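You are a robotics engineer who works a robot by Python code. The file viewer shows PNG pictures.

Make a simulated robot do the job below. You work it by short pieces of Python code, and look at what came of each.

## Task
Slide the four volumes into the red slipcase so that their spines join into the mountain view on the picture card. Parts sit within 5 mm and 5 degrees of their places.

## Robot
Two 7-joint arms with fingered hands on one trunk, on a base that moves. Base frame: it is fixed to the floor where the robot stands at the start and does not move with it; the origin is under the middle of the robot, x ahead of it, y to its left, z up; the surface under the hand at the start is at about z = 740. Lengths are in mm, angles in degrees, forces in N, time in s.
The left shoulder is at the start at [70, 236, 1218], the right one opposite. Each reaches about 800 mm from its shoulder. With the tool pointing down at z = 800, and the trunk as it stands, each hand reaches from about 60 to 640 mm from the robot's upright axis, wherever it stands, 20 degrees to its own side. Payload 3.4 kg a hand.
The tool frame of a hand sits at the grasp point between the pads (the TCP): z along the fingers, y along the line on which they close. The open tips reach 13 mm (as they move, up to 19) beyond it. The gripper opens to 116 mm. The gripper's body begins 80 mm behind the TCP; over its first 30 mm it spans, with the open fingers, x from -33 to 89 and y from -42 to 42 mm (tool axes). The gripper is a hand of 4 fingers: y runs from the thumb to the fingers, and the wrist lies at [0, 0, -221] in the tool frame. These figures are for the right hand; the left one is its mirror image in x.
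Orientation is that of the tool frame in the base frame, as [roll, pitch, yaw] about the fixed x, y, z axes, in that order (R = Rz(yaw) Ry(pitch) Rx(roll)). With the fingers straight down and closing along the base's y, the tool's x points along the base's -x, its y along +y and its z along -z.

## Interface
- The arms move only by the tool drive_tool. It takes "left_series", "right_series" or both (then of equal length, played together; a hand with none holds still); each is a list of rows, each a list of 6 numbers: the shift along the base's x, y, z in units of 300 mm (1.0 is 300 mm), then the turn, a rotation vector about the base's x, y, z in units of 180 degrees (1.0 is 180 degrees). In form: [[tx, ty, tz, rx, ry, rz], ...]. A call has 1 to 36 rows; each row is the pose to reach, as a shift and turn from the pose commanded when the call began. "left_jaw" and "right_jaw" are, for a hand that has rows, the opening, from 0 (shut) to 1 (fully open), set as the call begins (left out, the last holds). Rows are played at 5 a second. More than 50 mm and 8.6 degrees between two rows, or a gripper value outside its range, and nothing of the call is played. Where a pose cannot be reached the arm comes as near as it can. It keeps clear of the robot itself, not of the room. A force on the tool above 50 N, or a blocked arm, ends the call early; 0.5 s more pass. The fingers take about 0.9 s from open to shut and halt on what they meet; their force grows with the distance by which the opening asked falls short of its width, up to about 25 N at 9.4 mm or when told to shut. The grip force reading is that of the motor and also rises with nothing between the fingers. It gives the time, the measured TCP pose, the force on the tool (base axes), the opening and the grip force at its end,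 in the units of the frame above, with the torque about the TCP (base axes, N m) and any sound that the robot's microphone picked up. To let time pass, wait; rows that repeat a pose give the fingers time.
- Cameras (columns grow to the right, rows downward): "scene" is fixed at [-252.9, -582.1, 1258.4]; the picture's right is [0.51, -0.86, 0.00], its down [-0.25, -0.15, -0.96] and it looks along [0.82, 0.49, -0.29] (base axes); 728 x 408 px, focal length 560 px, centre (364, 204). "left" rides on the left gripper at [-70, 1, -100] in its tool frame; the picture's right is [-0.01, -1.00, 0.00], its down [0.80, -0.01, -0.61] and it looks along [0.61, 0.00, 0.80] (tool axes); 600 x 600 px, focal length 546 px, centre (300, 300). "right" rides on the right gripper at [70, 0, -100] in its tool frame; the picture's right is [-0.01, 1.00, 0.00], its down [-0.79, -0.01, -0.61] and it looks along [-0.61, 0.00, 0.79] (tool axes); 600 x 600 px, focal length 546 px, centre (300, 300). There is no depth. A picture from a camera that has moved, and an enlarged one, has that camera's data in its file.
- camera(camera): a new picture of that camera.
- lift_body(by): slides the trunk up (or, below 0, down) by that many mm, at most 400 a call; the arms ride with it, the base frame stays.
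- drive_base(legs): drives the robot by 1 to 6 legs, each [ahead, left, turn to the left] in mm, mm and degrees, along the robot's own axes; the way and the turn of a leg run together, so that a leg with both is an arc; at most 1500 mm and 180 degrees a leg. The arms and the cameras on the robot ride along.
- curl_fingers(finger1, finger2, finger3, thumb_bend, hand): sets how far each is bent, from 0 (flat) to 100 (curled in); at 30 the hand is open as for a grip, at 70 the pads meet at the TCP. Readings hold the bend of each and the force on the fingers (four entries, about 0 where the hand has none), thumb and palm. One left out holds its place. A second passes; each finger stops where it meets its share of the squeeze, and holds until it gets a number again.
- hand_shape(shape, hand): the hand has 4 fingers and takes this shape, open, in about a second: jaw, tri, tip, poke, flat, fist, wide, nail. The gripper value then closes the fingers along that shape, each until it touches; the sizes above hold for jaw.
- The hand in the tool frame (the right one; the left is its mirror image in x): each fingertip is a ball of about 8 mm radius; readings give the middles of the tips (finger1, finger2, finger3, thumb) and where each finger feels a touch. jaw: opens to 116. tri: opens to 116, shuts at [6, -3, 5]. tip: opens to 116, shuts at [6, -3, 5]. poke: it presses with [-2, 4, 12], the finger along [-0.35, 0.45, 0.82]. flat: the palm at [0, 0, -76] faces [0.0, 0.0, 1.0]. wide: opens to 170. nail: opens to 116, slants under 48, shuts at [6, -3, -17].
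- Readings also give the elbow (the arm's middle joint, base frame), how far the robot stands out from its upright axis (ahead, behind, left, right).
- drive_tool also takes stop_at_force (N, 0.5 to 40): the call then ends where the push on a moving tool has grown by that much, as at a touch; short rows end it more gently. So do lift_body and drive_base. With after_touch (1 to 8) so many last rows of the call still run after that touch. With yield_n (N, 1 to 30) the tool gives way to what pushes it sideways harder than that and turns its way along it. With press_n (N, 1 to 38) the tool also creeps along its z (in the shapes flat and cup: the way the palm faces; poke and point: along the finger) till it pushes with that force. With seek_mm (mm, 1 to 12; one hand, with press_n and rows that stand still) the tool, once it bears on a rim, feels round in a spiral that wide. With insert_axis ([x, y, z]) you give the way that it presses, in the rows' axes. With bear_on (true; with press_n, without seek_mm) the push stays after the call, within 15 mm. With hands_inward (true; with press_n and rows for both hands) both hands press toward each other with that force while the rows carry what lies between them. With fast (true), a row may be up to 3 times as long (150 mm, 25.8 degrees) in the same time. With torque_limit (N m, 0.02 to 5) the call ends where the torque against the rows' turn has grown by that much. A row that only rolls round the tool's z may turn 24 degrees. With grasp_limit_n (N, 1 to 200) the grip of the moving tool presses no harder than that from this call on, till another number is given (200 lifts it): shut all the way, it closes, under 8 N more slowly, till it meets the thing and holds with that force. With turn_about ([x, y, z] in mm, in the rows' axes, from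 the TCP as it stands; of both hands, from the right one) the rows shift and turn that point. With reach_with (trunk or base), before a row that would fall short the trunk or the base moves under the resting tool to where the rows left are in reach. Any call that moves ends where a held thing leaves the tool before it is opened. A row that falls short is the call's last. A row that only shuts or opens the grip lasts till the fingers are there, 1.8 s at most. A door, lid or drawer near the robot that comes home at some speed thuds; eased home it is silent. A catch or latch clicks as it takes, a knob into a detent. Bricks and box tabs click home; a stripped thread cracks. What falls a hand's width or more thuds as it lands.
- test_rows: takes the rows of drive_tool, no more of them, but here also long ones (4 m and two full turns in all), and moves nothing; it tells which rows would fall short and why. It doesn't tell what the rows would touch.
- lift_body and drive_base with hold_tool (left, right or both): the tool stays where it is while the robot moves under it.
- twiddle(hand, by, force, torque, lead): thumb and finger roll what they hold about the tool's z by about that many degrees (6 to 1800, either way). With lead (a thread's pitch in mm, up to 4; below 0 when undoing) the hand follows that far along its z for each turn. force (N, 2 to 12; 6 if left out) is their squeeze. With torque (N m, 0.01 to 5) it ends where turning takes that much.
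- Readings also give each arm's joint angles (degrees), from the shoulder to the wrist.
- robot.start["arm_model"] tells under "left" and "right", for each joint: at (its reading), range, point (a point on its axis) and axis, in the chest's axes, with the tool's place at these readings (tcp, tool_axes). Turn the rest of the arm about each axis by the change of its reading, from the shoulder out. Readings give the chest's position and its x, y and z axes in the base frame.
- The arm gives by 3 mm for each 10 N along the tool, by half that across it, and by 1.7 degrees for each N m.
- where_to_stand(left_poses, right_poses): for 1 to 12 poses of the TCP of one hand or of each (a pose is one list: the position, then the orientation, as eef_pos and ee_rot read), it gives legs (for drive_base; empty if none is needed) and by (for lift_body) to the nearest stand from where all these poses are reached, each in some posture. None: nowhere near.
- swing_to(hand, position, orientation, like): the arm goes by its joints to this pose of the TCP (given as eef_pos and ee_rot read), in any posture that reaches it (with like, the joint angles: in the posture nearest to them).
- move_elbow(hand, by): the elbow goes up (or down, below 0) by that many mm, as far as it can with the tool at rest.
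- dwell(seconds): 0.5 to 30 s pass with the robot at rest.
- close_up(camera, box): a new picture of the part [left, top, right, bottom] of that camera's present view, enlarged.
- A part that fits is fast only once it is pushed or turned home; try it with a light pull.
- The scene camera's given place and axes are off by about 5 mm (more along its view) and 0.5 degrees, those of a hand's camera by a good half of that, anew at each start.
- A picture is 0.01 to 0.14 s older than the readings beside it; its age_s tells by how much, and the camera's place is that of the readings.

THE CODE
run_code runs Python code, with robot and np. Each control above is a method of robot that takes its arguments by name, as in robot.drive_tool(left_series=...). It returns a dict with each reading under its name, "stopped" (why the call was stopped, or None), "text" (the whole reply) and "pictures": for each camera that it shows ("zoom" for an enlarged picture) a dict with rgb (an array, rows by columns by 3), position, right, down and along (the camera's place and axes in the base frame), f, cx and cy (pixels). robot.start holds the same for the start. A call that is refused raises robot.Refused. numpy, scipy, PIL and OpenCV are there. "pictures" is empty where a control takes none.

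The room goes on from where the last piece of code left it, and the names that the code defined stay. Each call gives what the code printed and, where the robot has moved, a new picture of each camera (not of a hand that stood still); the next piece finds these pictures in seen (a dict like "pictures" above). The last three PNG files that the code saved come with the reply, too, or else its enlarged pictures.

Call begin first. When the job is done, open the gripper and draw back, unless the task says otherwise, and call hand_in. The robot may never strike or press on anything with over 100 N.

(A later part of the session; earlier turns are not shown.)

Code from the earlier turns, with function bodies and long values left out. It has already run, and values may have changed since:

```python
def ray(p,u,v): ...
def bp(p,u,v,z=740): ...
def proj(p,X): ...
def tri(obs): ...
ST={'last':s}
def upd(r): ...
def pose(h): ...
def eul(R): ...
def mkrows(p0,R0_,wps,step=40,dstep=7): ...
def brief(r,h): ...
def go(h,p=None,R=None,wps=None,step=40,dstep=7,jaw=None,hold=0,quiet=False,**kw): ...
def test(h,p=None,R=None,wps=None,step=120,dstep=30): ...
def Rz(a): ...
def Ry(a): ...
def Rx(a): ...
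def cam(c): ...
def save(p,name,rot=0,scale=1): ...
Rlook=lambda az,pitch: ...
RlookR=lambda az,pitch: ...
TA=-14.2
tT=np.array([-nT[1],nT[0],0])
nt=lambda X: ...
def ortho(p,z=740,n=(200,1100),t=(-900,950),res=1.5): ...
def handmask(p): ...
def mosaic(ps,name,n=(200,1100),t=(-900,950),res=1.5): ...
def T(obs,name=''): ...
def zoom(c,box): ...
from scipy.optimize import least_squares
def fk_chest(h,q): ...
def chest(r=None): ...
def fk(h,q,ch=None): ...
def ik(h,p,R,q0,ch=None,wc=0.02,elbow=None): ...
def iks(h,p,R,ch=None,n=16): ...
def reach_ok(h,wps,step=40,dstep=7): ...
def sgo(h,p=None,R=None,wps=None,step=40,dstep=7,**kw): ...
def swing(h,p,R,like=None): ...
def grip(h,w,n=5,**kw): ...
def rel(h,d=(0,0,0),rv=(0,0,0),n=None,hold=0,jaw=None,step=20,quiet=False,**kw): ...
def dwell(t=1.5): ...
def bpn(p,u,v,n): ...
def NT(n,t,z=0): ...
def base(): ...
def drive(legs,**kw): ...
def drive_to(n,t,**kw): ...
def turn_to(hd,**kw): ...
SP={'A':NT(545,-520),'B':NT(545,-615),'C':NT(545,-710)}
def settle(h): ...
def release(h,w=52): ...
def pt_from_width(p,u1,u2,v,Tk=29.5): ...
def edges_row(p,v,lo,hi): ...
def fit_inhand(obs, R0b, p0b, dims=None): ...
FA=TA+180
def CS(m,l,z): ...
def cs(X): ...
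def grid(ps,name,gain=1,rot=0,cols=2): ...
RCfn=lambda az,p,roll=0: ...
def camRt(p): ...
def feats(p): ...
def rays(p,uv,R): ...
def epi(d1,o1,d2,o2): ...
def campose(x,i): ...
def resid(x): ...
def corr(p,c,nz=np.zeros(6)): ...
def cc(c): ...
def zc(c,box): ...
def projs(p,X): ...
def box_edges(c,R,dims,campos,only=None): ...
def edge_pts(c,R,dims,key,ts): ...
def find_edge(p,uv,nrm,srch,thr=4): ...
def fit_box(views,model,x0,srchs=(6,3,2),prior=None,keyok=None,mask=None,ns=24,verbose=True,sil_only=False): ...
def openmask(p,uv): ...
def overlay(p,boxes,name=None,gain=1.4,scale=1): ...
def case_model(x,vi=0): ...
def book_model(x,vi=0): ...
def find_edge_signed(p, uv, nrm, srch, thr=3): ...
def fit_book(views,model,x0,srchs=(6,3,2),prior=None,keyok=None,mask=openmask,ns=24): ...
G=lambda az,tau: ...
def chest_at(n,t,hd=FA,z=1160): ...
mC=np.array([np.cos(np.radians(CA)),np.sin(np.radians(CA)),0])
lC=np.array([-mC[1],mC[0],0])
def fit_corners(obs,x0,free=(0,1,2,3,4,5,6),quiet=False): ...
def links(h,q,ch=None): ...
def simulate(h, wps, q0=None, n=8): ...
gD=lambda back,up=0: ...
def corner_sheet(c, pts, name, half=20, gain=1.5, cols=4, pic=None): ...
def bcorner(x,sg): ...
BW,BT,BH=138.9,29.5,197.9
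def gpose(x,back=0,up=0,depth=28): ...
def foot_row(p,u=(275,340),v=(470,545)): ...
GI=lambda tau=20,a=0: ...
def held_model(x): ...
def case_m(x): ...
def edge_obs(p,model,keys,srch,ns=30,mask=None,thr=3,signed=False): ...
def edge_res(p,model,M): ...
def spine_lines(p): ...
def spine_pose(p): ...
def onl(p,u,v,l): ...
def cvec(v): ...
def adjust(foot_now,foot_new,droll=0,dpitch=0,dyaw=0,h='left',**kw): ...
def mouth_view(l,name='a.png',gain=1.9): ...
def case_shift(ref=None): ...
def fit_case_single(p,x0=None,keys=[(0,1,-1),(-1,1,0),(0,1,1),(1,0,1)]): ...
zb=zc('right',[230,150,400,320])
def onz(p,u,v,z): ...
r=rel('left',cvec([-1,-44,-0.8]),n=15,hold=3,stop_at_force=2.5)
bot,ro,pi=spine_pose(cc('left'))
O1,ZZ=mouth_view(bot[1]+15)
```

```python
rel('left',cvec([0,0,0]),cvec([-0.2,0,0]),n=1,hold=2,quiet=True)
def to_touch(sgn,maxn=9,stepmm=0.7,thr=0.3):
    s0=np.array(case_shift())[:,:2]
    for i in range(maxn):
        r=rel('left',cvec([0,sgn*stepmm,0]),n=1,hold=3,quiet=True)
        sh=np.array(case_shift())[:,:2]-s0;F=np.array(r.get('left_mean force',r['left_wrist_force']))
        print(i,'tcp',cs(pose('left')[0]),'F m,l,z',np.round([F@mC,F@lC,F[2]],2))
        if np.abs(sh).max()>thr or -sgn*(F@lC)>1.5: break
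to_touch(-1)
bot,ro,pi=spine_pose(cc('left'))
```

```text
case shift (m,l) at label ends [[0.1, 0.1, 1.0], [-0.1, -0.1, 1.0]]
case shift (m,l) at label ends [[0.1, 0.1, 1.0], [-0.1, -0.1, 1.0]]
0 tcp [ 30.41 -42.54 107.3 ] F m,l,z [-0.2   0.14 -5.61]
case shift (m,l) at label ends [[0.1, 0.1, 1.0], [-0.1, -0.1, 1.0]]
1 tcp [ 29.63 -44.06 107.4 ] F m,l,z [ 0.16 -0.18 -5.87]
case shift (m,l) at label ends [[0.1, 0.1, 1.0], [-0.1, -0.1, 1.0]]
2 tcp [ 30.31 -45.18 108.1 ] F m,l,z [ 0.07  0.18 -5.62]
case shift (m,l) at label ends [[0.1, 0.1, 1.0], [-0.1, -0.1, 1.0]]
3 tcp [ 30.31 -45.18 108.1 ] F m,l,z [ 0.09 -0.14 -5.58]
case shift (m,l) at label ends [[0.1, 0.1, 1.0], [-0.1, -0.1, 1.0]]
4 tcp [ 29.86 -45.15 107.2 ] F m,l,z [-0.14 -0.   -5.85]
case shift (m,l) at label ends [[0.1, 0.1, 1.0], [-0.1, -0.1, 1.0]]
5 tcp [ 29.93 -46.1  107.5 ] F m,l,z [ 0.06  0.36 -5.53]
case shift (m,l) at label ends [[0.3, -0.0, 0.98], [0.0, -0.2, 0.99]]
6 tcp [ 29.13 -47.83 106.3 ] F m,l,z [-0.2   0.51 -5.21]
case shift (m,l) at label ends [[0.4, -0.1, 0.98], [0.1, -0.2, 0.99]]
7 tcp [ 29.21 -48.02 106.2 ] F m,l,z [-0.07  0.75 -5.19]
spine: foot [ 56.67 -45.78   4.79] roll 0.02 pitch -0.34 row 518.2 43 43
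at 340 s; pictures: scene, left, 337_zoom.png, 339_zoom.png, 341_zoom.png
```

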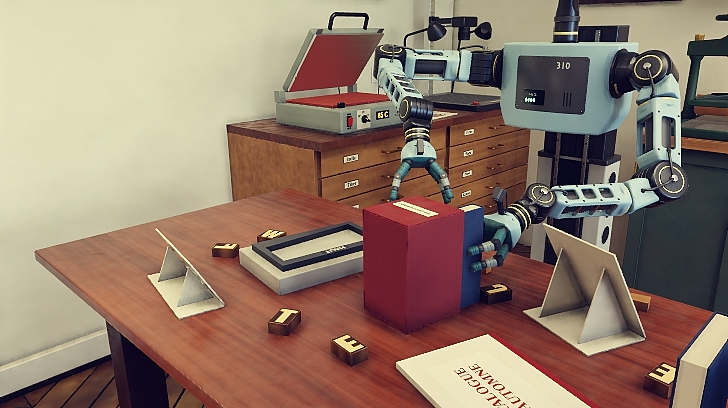

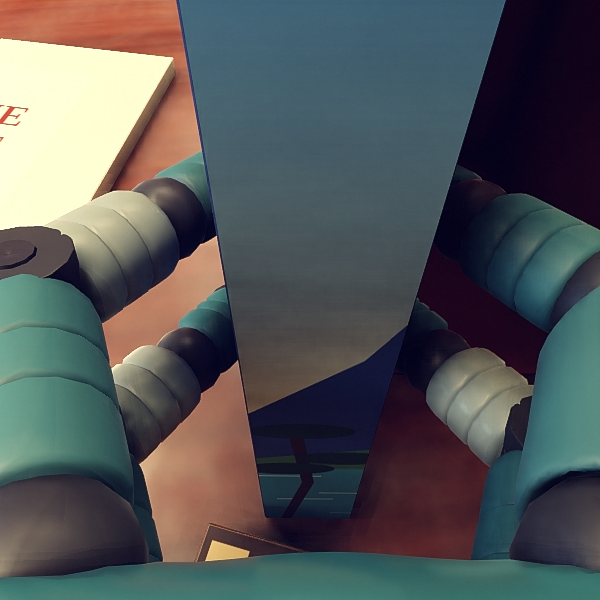

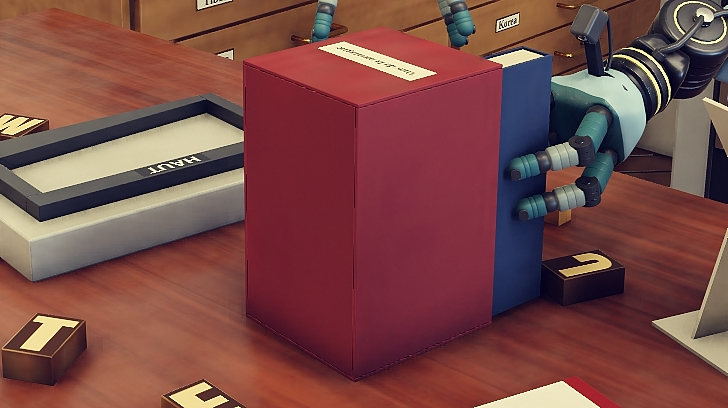

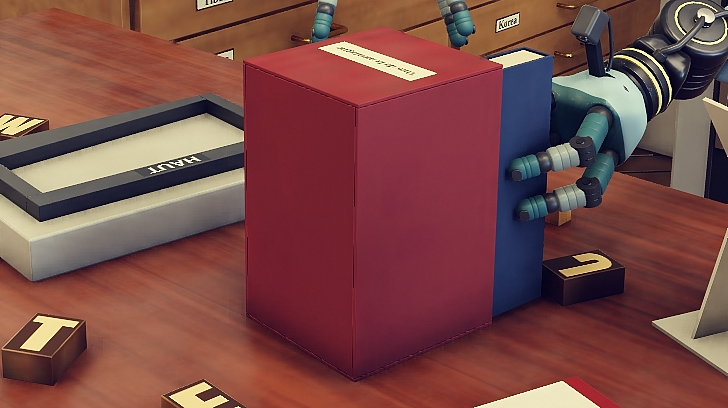

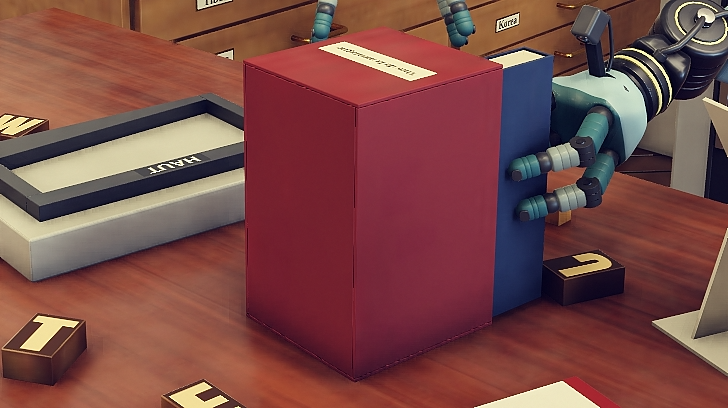

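```python
def Fcs(r,h='left'):
    F=np.array(r.get(h+'_mean force',r[h+'_wrist_force']));return np.round([F@mC,F@lC,F[2]],2)
def settle2(h='left',stepmm=0.7,maxn=9):
    for i in range(maxn):
        r=rel(h,[0,0,-stepmm],n=1,hold=4,quiet=True);F=Fcs(r,h);print('  settle',cs(pose(h)[0]),F,r[h+'_moment'])
        if F[2]>-1.5:break
settle2()
grip('left',32,n=3);grip('left',44,n=3)
r=rel('left',cvec([62,0,0]),step=8,hold=1,stop_at_force=3)
case_shift();save(cc('right'),'b.png',180)
```

```text
settle [ 29.79 -48.64 105.5 ] [ 0.16  0.95 -5.07] [-0.08, -0.2, -0.04]
  settle [ 29.77 -48.33 105.3 ] [-0.07  0.24 -5.3 ] [-0.11, -0.21, -0.03]
  settle [ 30.12 -47.1  105.5 ] [ 0.29 -0.07 -3.06] [-0.1, -0.14, -0.03]
  settle [ 29.98 -47.26 105.4 ] [ 0.64 -0.01 -1.52] [-0.07, -0.1, -0.07]
  settle [ 30.61 -47.22 105.1 ] [0.97 0.49 1.26] [-0.03, -0.06, 0.0]
left t 346.7 stop None pos [712.1, -244.3, 845.3] rot [180.0, 73.6, -22.3] F [-0.4, 1.2, -0.1] M [0.01, 0.01, -0.01] w 30.8 g 0.1 J [23.9, 20.5, -39.4, 84.1, -23.4, -30.2, 147.0] elb [1128.8, -539.5, 925.2]
  fingers [0.1, 0.1, 0.4, 0.0, 0.2, 0.1] [[-19.0, 22.3, 5.1], [19.1, 21.7, 4.9], [19.1, -22.8, 4.6], [-19.7, -23.0, 4.2]]
left t 347.7 stop None pos [711.4, -243.5, 845.4] rot [180.0, 73.6, -22.3] F [-0.6, 0.6, -0.2] M [-0.01, -0.04, -0.05] w 45.1 g 0.0 J [23.9, 20.5, -39.4, 84.1, -23.4, -30.2, 147.0] elb [1128.8, -539.5, 925.2]
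  fingers [0.0, 0.0, 0.0, 0.1, 0.1, 0.0] [[-19.0, 29.4, 4.7], [19.4, 30.1, 5.0], [19.8, -30.3, 5.0], [-18.0, -30.1, 3.7]]
left t 351.6 stop None pos [768.6, -267.9, 843.9] rot [180.0, 73.6, -22.3] F [0.0, -1.4, 0.1] M [-0.01, -0.03, 0.01] w 45.1 g 0.1 J [12.8, 26.6, -37.8, 99.2, -26.8, -34.4, 149.1] elb [1164.9, -579.6, 919.6]
case shift (m,l) at label ends [[0.5, -0.6, 0.98], [0.2, -0.3, 0.96]]
at 352 s; pictures: scene, left, b.png
```

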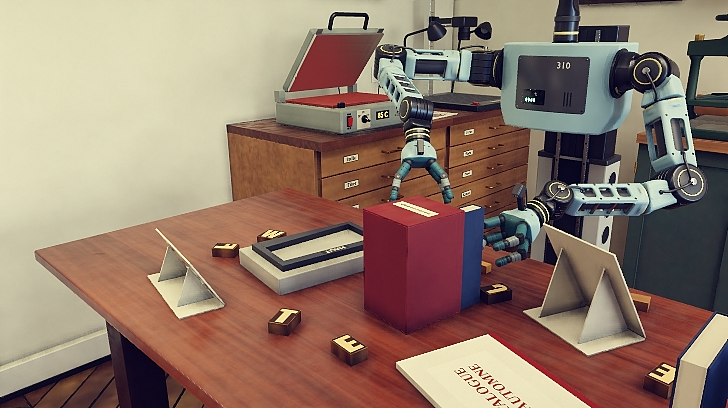

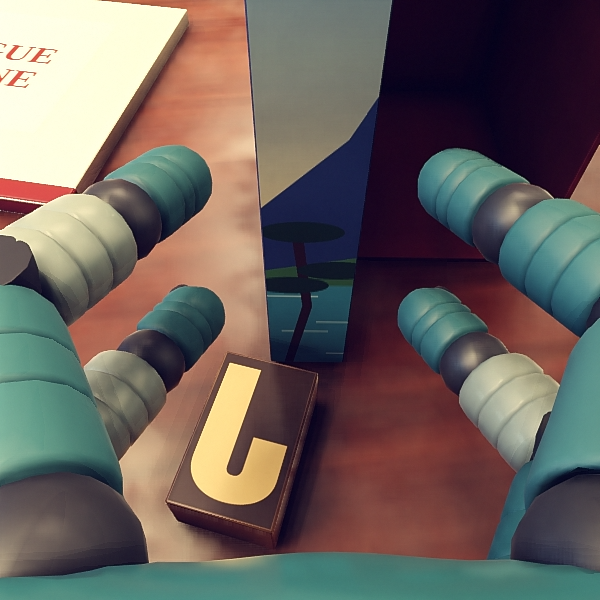

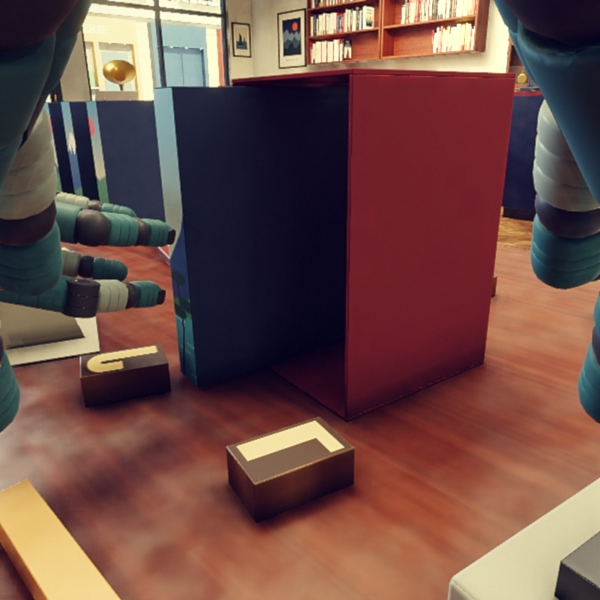

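```python
grip('left',2,n=4)
p=cs(pose('left')[0]);print(p)
rel('left',cvec([0,-47-p[1],72-p[2]]),step=10,hold=2)
r=rel('left',cvec([42-p[0],0,0]),step=4,hold=3,stop_at_force=7);print(Fcs(r),cs(pose('left')[0]))
case_shift();save(cc('right'),'b.png',180)
```

```text
left t 354.3 stop None pos [768.7, -267.9, 843.8] rot [180.0, 73.6, -22.3] F [-0.2, 0.2, -0.1] M [-0.01, -0.01, -0.02] w 0.0 g 25.5 J [12.8, 26.6, -37.8, 99.2, -26.8, -34.4, 149.1] elb [1164.9, -579.6, 919.6]
  fingers [0.0, 0.0, 0.0, 0.1, 0.0, 0.0] [[-18.9, 3.7, 5.5], [19.0, 5.4, 5.2], [19.4, -4.5, 4.4], [-18.3, -5.2, 3.3]]
[ 91.64 -47.77 103.8 ]
left t 355.9 stop None pos [769.8, -267.0, 811.7] rot [-179.9, 73.6, -22.3] F [0.0, 0.4, -0.3] M [0.01, -0.03, 0.03] w 0.0 g 24.9 J [9.2, 21.1, -33.8, 93.2, -32.7, -28.0, 148.8] elb [1184.7, -558.1, 907.9]
left t 359.3 stop None pos [724.3, -247.2, 812.6] rot [-179.9, 73.6, -22.2] F [1.8, -1.6, -0.5] M [0.04, 0.03, -0.04] w 0.0 g 24.9 J [18.0, 16.1, -34.1, 81.2, -30.5, -24.8, 146.8] elb [1152.3, -529.6, 914.6]
[ 1.63 -0.33 -0.75] [ 42.7  -45.58  72.6 ]
case shift (m,l) at label ends [[0.2, -0.4, 0.95], [-0.2, -0.4, 0.93]]
at 359 s; pictures: scene, left, b.png
```

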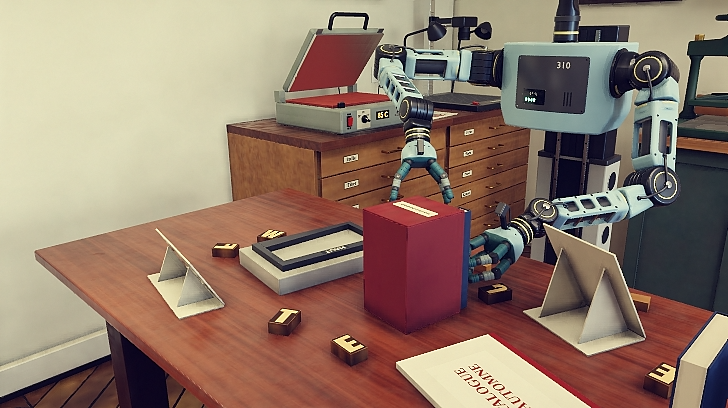

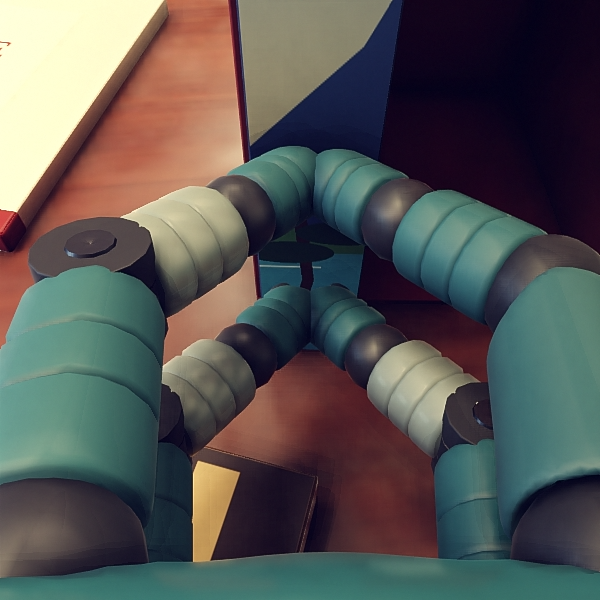

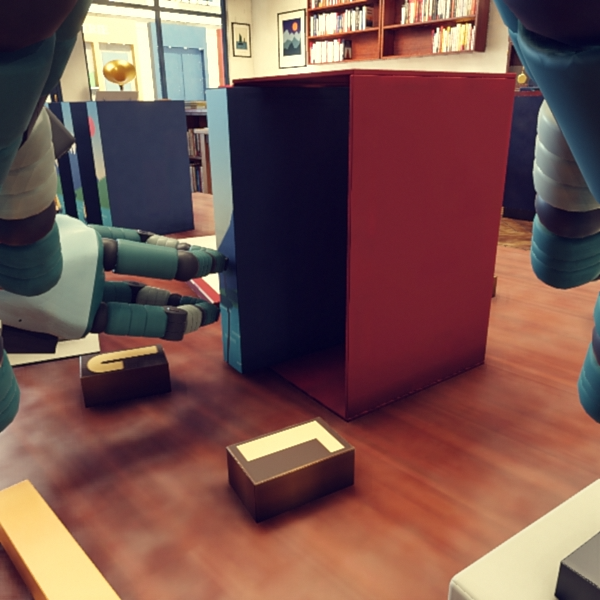

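```python
def push_home(maxn=12,thr=0.45,stepmm=1.0,fmax=9):
    s0=np.array(case_shift())[:,:2]
    for i in range(maxn):
        r=rel('left',cvec([-stepmm,0,0]),n=1,hold=3,quiet=True)
        sh=np.array(case_shift())[:,:2]-s0;F=Fcs(r);print(i,'tcp',cs(pose('left')[0]),'F',F)
        if sh[:,0].mean()<-thr or F[0]>fmax: break
r=rel('left',cvec([-19,0,0]),step=3,hold=3,stop_at_force=4);print(Fcs(r),cs(pose('left')[0]))
push_home()
r=rel('left',cvec([45,0,0]),step=10,hold=1)
O1,ZZ=mouth_view(-35);save(O1,'b.png',180)
```

```text
left t 361.5 stop None pos [708.2, -242.1, 812.2] rot [-179.9, 73.8, -22.3] F [2.6, -0.9, 1.8] M [0.02, 0.07, 0.04] w 0.0 g 25.6 J [21.4, 13.7, -33.7, 75.4, -30.5, -22.6, 146.5] elb [1141.5, -515.8, 917.2]
[1.76 0.03 0.37] [ 25.87 -47.01  72.2 ]
case shift (m,l) at label ends [[0.0, -0.2, 0.95], [-0.7, -0.4, 0.91]]
case shift (m,l) at label ends [[-0.1, -0.1, 0.93], [-0.9, -1.6, 0.91]]
0 tcp [ 23.84 -47.85  72.6 ] F [ 2.73 -0.07 -0.23]
case shift (m,l) at label ends [[-1.3, -2.0, 0.92], [-2.3, -1.3, 0.98]]
1 tcp [ 21.86 -48.56  71.1 ] F [ 2.62 -0.4  -0.88]
left t 365.1 stop None pos [745.4, -256.5, 813.0] rot [-179.9, 73.6, -22.3] F [-0.4, 0.0, 0.4] M [0.02, -0.01, 0.01] w 0.0 g 25.0 J [13.9, 19.0, -34.3, 87.5, -31.0, -26.8, 147.8] elb [1168.4, -544.9, 908.2]
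at 365 s; pictures: scene, left, a.png, b.png
```

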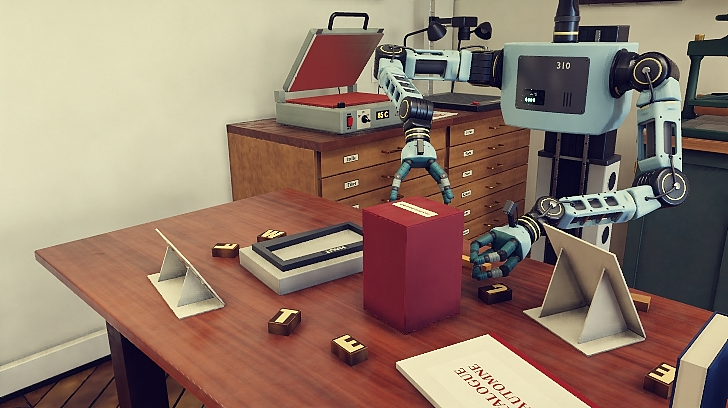

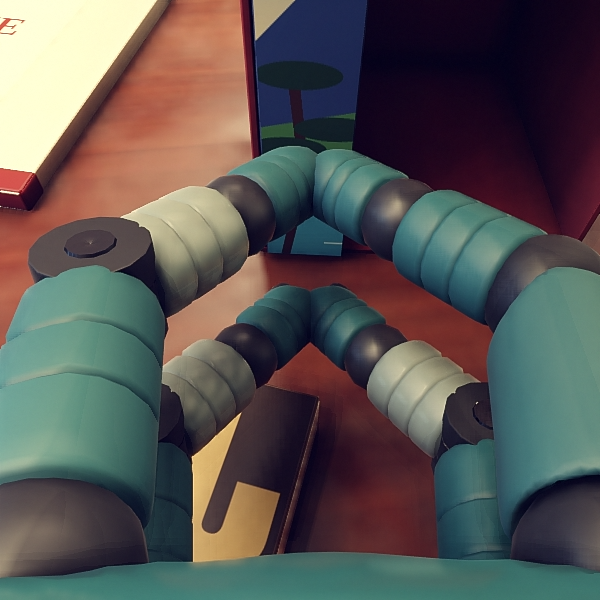

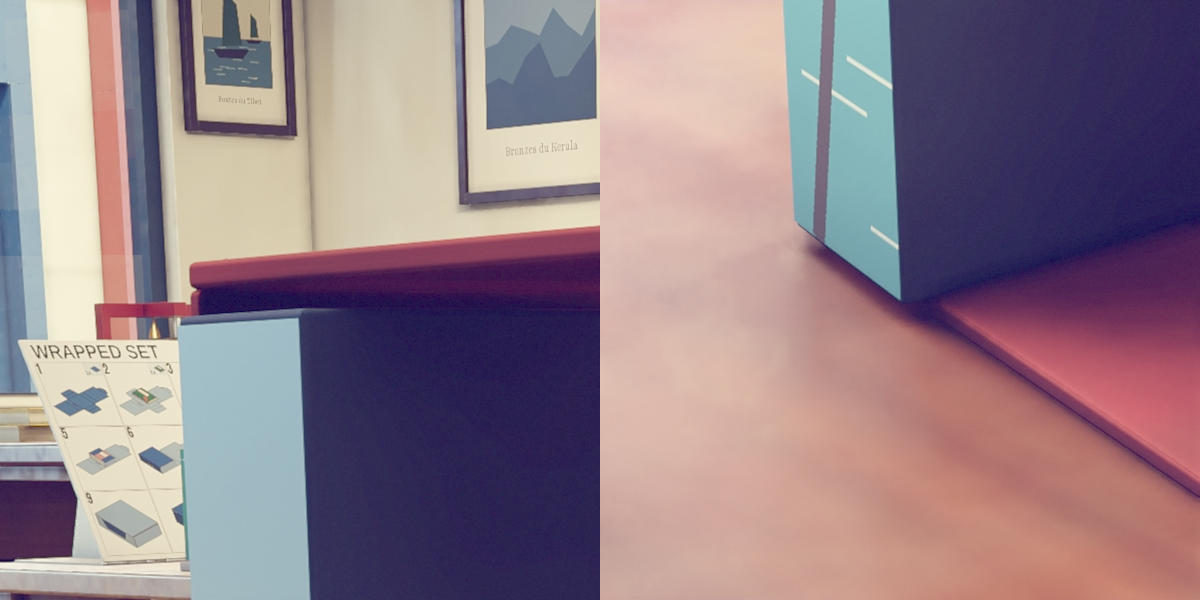

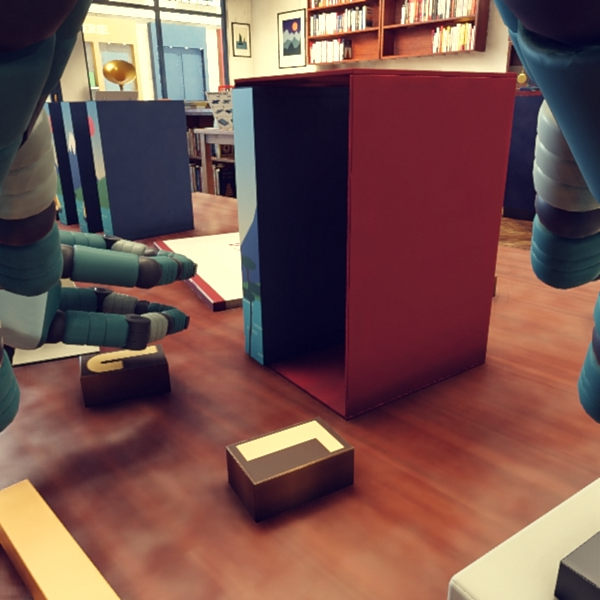

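```python
p=cs(pose('left')[0])
sgo('left',CS(115,-58,150),GI(12),step=15,jaw=1.0,hold=3)
Lk=cc('left')
u,v=projs(Lk,CS(0,-60,30));za=zc('left',[u-50,v-50,u+50,v+50])
u,v=projs(Lk,CS(0,-60,130));zb=zc('left',[u-50,max(0,v-50),u+50,max(0,v-50)+100])
grid([za,zb],'a.png',1.8)
```

```text
left t 367.1 stop None pos [786.3, -287.8, 888.3] rot [179.9, 77.6, -22.4] F [-0.2, 0.3, 0.2] M [-0.01, 0.02, -0.01] w 115.9 g 0.0 J [6.3, 29.3, -31.9, 110.5, -25.8, -35.4, 145.2] elb [1188.3, -600.4, 918.0]
at 367 s; pictures: scene, left, a.png
```

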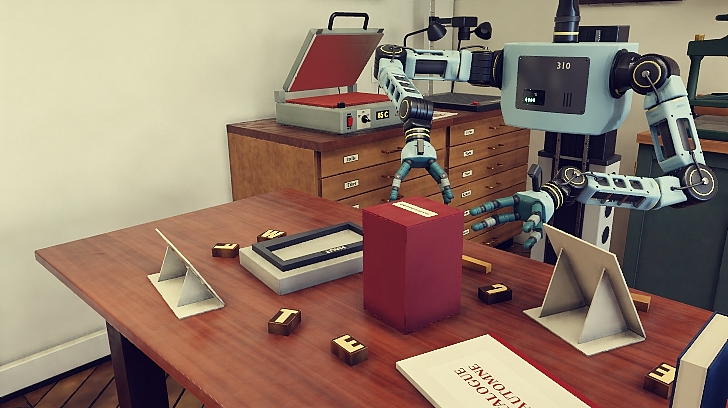

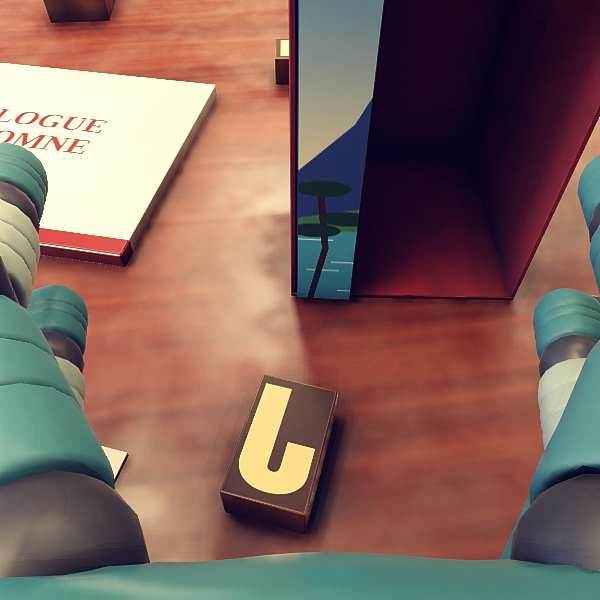

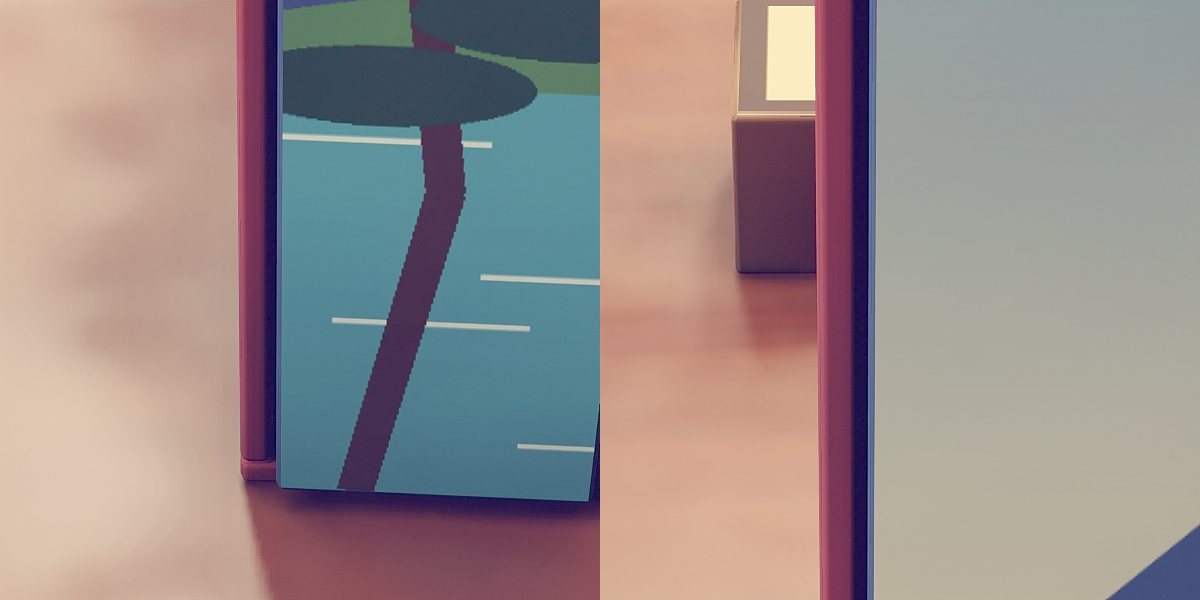

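```python
for uv in[(297,298),(0,381)]: print('D bottom',onz(ZZ[1],*uv,3.5))
for uv in[(262,297),(0,118)]: print('lip top',onz(ZZ[1],*uv,3.5))
for uv in[(281,487),(593,500)]: print('spine foot',onz(za,*uv,3.5))
for uv in[(292,296.5),(513.5,299)]: print('lip foot',onz(Lk,*uv,1))
sgo('left',CS(100,25,150),GI(12),step=15,hold=3)
Lk2=cc('left')
u,v=projs(Lk2,CS(-65,-10,5));zc1=zc('left',[u-110,v-110,u+110,v+110]);grid([zc1],'a.png',3)
```

```text
D bottom [  2.49 -33.12   3.5 ]
D bottom [-42.69 -29.61   3.5 ]
lip top [ -0.9  -30.13   3.5 ]
lip top [ 0.33 26.55  3.5 ]
spine foot [ -0.91 -61.64   3.5 ]
spine foot [  0.46 -32.15   3.5 ]
lip foot [ -3.5 -65.    1. ]
lip foot [-2.67 62.28  1.  ]
left t 369.0 stop None pos [804.6, -202.8, 890.0] rot [-179.1, 78.0, -21.9] F [0.1, -0.8, 0.0] M [-0.01, 0.02, 0.03] w 115.9 g 0.0 J [9.9, 14.6, -37.9, 104.1, -35.3, -39.7, 143.3] elb [1189.5, -530.3, 896.0]
at 369 s; pictures: scene, left, a.png
```

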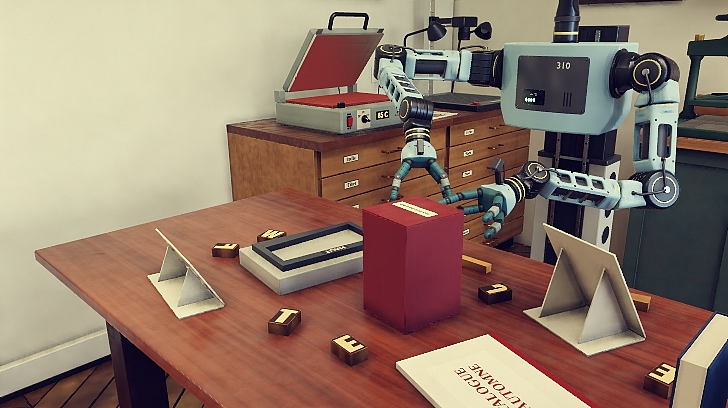

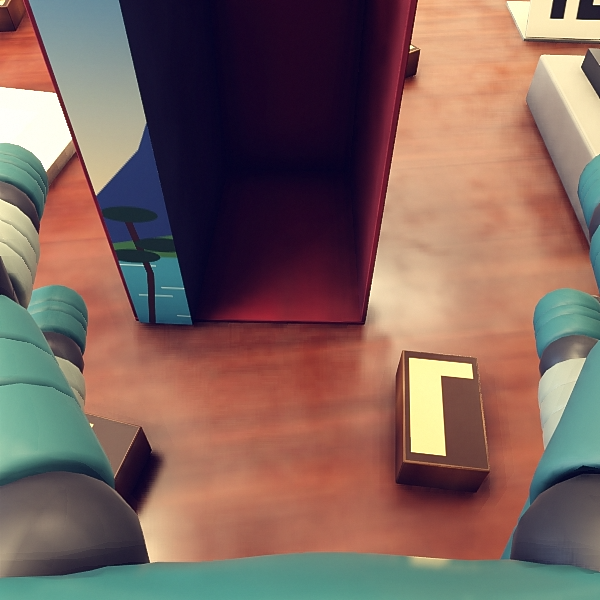

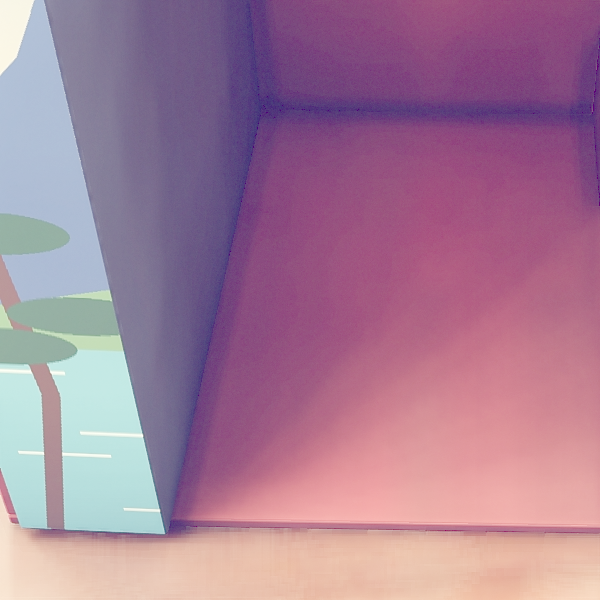

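```python
for nm,uv in[('D spine foot',(167,534)),('D at lip',(170,521)),('D mid',(215,318)),('D back',(260,112)),('back right',(594,113))]: print(nm,onz(zc1,*uv,3.5))
print('lip',onz(Lk2,364,321.5,3.5),onz(zc1,590,524,3.5),onz(zc1,180,521,3.5))
```

```text
D spine foot [  0.6 -32.8   3.5]
D at lip [ -2.71 -32.61   3.5 ]
D mid [-61.43 -29.58   3.5 ]
D back [-138.44  -25.79    3.5 ]
back right [-138.7    61.38    3.5 ]
lip [-2.   60.78  3.5 ] [-2.24 52.16  3.5 ] [ -2.72 -30.59   3.5 ]
at 369 s; pictures: none, as the robot has not moved
```

```python
def park_right():
    b=base();bn,bt=nt(np.r_[b[:2],0])[:2]
    sgo('right',wps=[(pose('right')[0]+cvec([20,30,100]),None),(NT(bn-400,bt+260,1130),RlookR(FA+40,10))],step=35)
park_right()
sgo('left',wps=[(CS(130,0,200),GI(15)),(NT(880,-80,1060),G(FA,25))],step=30)
print(nt(np.array(ST['last']['left_elbow'])))
drive_to(1400,-420)
print(nt(pose('left')[0]))
LS1=cc('left')
```

```text
right t 372.0 stop None pos [1070.4, 70.8, 1129.3] rot [-179.8, 10.3, 25.5] F [-0.5, 0.8, -0.6] M [0.0, 0.0, -0.01] w 114.3 g 0.0 J [130.8, 71.2, -98.5, 117.0, -66.0, 100.3, 100.0] elb [1349.7, 230.0, 1234.4]
left t 374.9 stop None pos [832.1, -296.3, 1061.3] rot [179.1, 65.3, -14.9] F [0.0, 0.2, -0.3] M [-0.01, 0.0, 0.04] w 115.9 g 0.0 J [26.5, 20.1, -27.9, 133.6, -3.0, -90.5, 123.2] elb [1111.9, -541.7, 936.8]
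[1211. -252.  937.]
drive stop None [1250.1 -768.5  166.4] nt [1400. -438.    0.] out [565.0, 263.0, 386.0, 553.0] FL [0.2, -0.1, -0.1] FR [0.9, -0.8, 1.1]
[ 863. -590. 1062.]
at 378 s; pictures: scene, right, left
```

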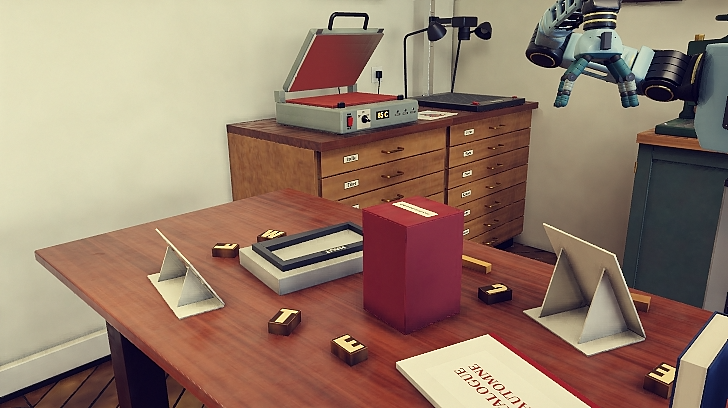

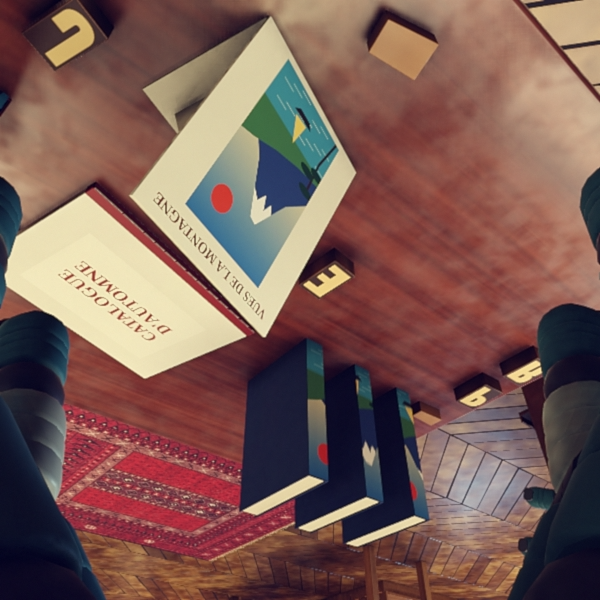

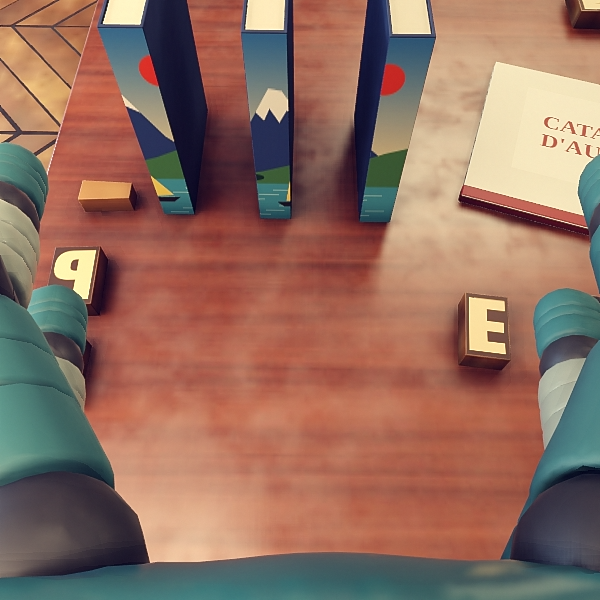

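```python
drive_to(1335,-438)
sgo('left',NT(730,-612,1080),G(FA,30),hold=3)
LS2=cc('left')
zS=zc('left',[70,0,530,380]);save(zS,'a.png');print(zS['f'],zS['cx'],zS['cy'])
```

```text
drive stop None [1190.6 -751.8  166.7] nt [1339. -437.    0.] out [564.0, 263.0, 385.0, 554.0] FL [0.1, -0.3, 0.0] FR [-0.3, -0.5, 0.6]
left t 381.3 stop None pos [556.3, -772.2, 1078.8] rot [-180.0, 60.0, -14.2] F [0.0, 0.2, -0.1] M [0.01, -0.02, 0.03] w 115.9 g 0.1 J [38.5, 17.5, -22.4, 117.1, 7.4, -90.0, 117.0] elb [865.3, -989.9, 968.7]
712.4 300.0 391.3
at 381 s; pictures: scene, right, left, a.png
```

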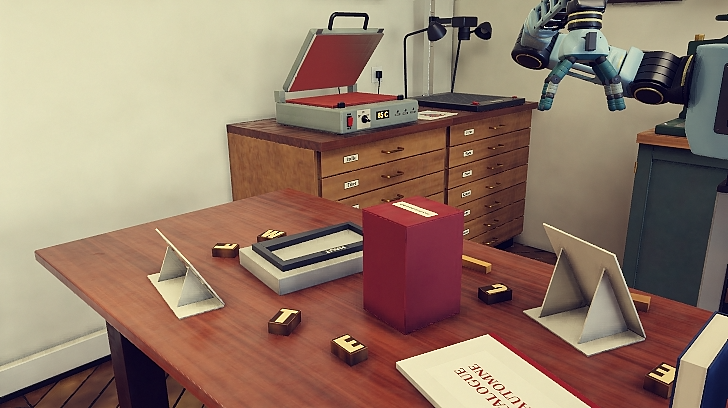

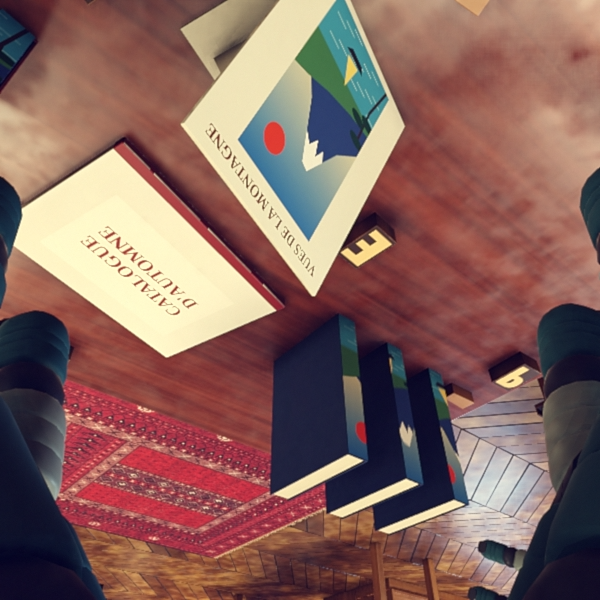

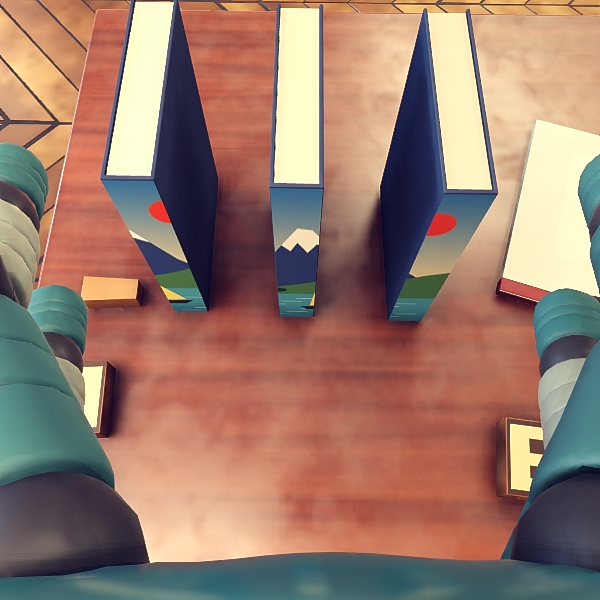

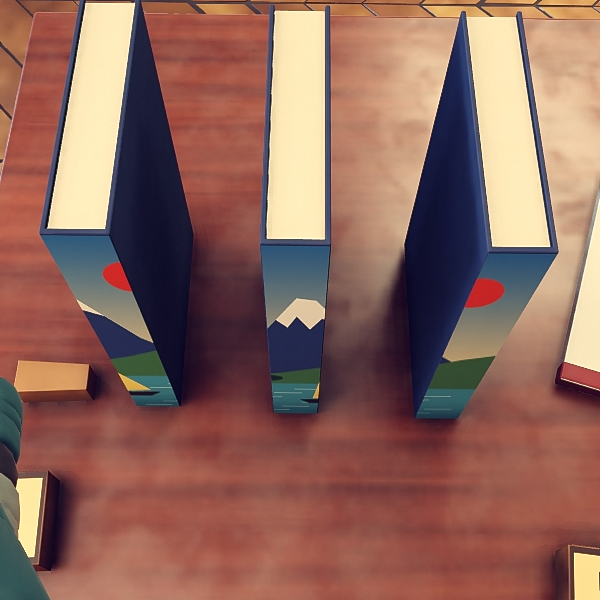

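```python
def x0for(k): return [*SP[k][:2],TA,BW,BT,1.0,1.0+BH]
XB=fit_corners([(zS,(-1,-1,1),270,5),(zS,(-1,1,1),330,6),(zS,(1,-1,1),260.5,244),(zS,(1,1,1),331,245),(zS,(1,-1,-1),273,414),(zS,(1,1,-1),318,414)],x0for('B'),free=(0,1,2,4,5))
XA=fit_corners([(zS,(-1,-1,1),461,11),(zS,(-1,1,1),522,12),(zS,(1,-1,1),489,252),(zS,(1,1,1),558,253.5),(zS,(1,-1,-1),415,418),(zS,(1,1,-1),459,419),(zS,(-1,-1,-1),405,246)],x0for('A'),free=(0,1,2,4,5))
XCb=fit_corners([(zS,(1,-1,1),40,234),(zS,(1,1,1),111,235),(zS,(1,-1,-1),136,406),(zS,(1,1,-1),181,406),(zS,(-1,1,-1),193,233),(zS,(-1,1,1),139.5,-2)],x0for('C'),free=(0,1,2,4,5))
for x in(XA,XB,XCb):print(nt(np.r_[x[:2],0]))
def approach(x):
    az=x[2]+180
    wp=[(gpose(x,110,120),G(az,22)),(gpose(x,80,0),G(az,20))]
    simulate('left',wp+[(gpose(x),G(az,20))])
    assert reach_ok('left',wp+[(gpose(x),G(az,20))])
    go('left',wps=wp,step=25,hold=2,jaw=52/116)
approach(XB)
```

```text
fit [ 373.36 -729.73  -14.74  138.9    29.73   -3.64  198.9 ] res [-0.2   0.23  0.16  0.06 -0.45 -0.07  0.09 -0.07  1.01 -0.36 -0.37  0.25]
fit [ 399.83 -638.69  -14.3   138.9    29.33   -2.36  198.9 ] res [ 0.93  0.64 -0.39  0.14 -0.2   0.33  1.06 -0.64 -0.39  0.49 -1.18 -0.21
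 -0.63 -0.95]
fit [ 346.36 -819.4   -14.04  138.9    29.99    0.29  198.9 ] res [-0.64  0.54 -0.2  -0.19  1.04 -0.65  0.29 -0.53  0.17  0.28 -0.08  0.35]
[ 544. -521.    0.]
[ 541. -616.    0.]
[ 537. -709.    0.]
[ 19.  12. -19. 107.  -6. -57. 114.] 0.0 35 elbow [1154. -721.  914.] wrist [ 898. -619. 1044.]
[ 16.   5. -16.  84. -17. -31. 118.] 0.0 28 elbow [1166. -692.  904.] wrist [ 870. -619.  917.]
[ 35.   1. -15.  55. -19. -22. 120.] 0.0 24 elbow [1089. -672.  950.] wrist [ 790. -618.  917.]
left t 383.7 stop None pos [489.9, -760.8, 843.1] rot [179.7, 70.0, -14.9] F [0.2, -0.6, 1.2] M [0.03, -0.02, -0.01] w 51.3 g 0.1 J [19.0, 13.9, -25.9, 84.7, -19.3, -34.3, 132.4] elb [944.2, -991.1, 912.4]
at 384 s; pictures: scene, left
```

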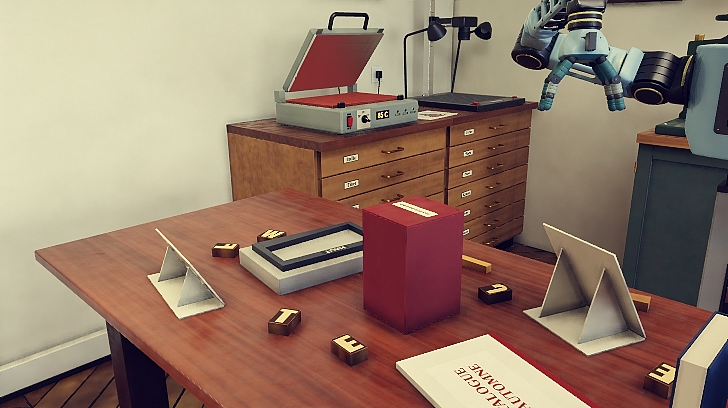

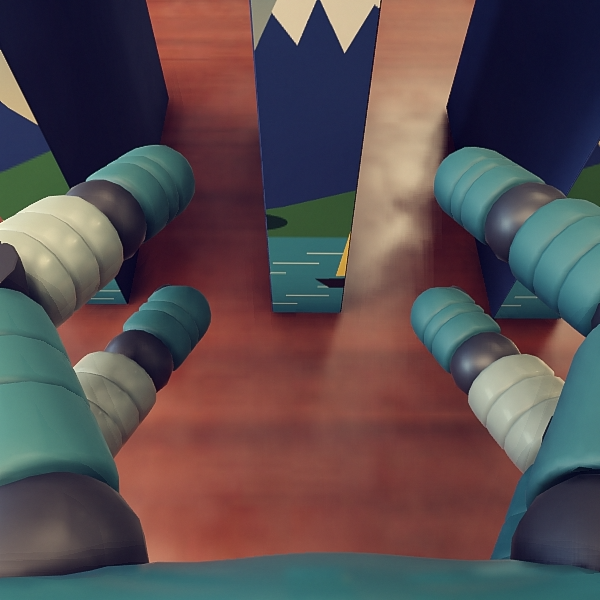

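```python
def refine(x,uv1,uv2):
    p=cc('left');f=pt_from_width(p,uv1[0],uv2[0],(uv1[1]+uv2[1])/2);g=(bp(p,*uv1,740.5)+bp(p,*uv2,740.5))/2
    e=np.r_[x[:2],740]+Rz(x[2])@np.array([BW/2,0,0]);print('foot by width',nt(f),'by table',nt(g),'expected',nt(e))
    x=x.copy();x[:2]+=(g-e)[:2];return x
def take(x):
    az=x[2]+180
    r=sgo('left',gpose(x),G(az,20),step=12,stop_at_force=4,hold=2);assert not r['stopped']
    r=grip('left',0);assert min(np.array(r['left_finger forces'])[[0,1,2,4]])>15
    row0=foot_row(cam('left'))
    rel('left',[0,0,45],step=8,hold=1)
    rel('left',Rz(x[2])@np.array([150,0,0])+[0,0,30],step=15,hold=1)
    print('foot row',row0,foot_row(cam('left')))
XB=refine(XB,(272.5,312.5),(341,312.5))
take(XB)
```

```text
foot by width [ 612. -617.  742.] by table [ 611. -617.  740.] expected [ 610. -616.  740.]
left t 387.4 stop None pos [415.6, -741.1, 839.5] rot [179.6, 69.8, -15.1] F [0.5, 0.6, 0.7] M [0.0, 0.01, 0.0] w 51.3 g 0.1 J [35.5, 6.2, -24.7, 57.4, -19.5, -24.2, 131.2] elb [886.2, -939.8, 951.4]
left t 389.4 stop None pos [414.2, -739.5, 838.6] rot [179.4, 69.8, -15.1] F [-1.1, 0.2, -0.2] M [-0.06, 0.01, 0.08] w 24.4 g 25.2 J [35.6, 6.2, -24.7, 57.3, -19.6, -24.3, 131.2] elb [882.3, -938.6, 952.7]
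  fingers [23.5, 23.8, 21.8, 0.0, 25.8, 0.0] [[-17.8, 21.1, 4.1], [18.8, 20.1, 5.2], [19.7, -19.3, 4.4], [-18.6, -19.3, 4.8]]
left t 391.9 stop None pos [416.0, -739.4, 884.1] rot [-179.6, 69.7, -14.6] F [-1.4, 0.5, -6.0] M [-0.05, -0.23, 0.02] w 24.4 g 25.3 J [36.5, 10.1, -27.5, 66.6, -11.0, -32.2, 127.2] elb [880.2, -953.7, 955.0]
left t 394.8 stop None pos [560.4, -779.3, 914.0] rot [-179.7, 69.9, -14.6] F [0.0, -0.2, -5.9] M [-0.05, -0.23, 0.03] w 24.4 g 24.9 J [9.6, 21.9, -24.9, 112.9, -13.3, -50.6, 128.7] elb [977.1, -1035.5, 907.7]
foot row 499.049237356168 504.7914858441827
at 395 s; pictures: scene, left
```

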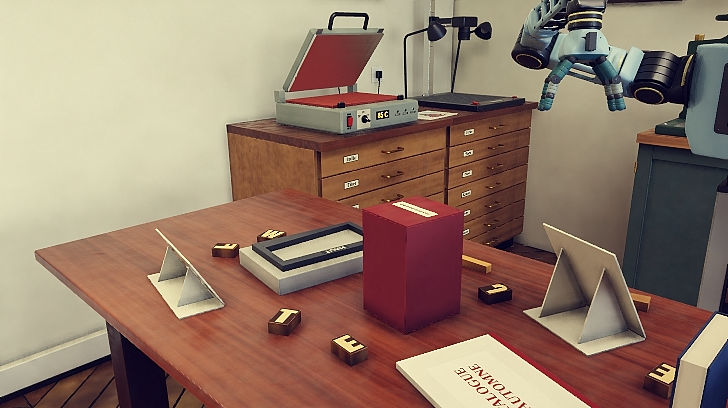

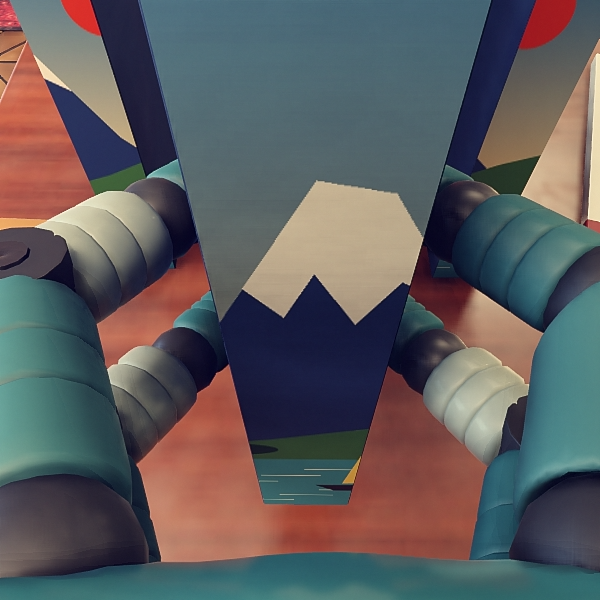

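```python
def carry():
    r=upd(robot.lift_body(by=150));print('chest',r['chest position'],nt(pose('left')[0]),'elbow',nt(np.array(r['left_elbow'])))
    drive_to(1440,base()[:2]@tT[:2])
    drive_to(1440,20)
    print(nt(pose('left')[0]),cs(pose('left')[0]),'row',foot_row(cam('left')))
carry()
```

```text
chest [1183.3, -748.6, 1308.0] [ 734. -617. 1063.] elbow [1199. -767. 1058.]
drive stop None [1286.  -772.8  166.3] nt [1436. -434.    0.] out [628.0, 263.0, 398.0, 553.0] FL [0.5, 0.7, -6.4] FR [0.2, -0.4, 0.0]
drive stop None [1398.  -331.4  166.9] nt [1437.   22.    0.] out [627.0, 263.0, 397.0, 554.0] FL [0.1, 1.1, -5.0] FR [-0.4, 0.3, 0.6]
[ 835. -166. 1065.] [ 128.74 -138.69  324.6 ] row 505.9927122034867
at 403 s; pictures: scene, right, left
```

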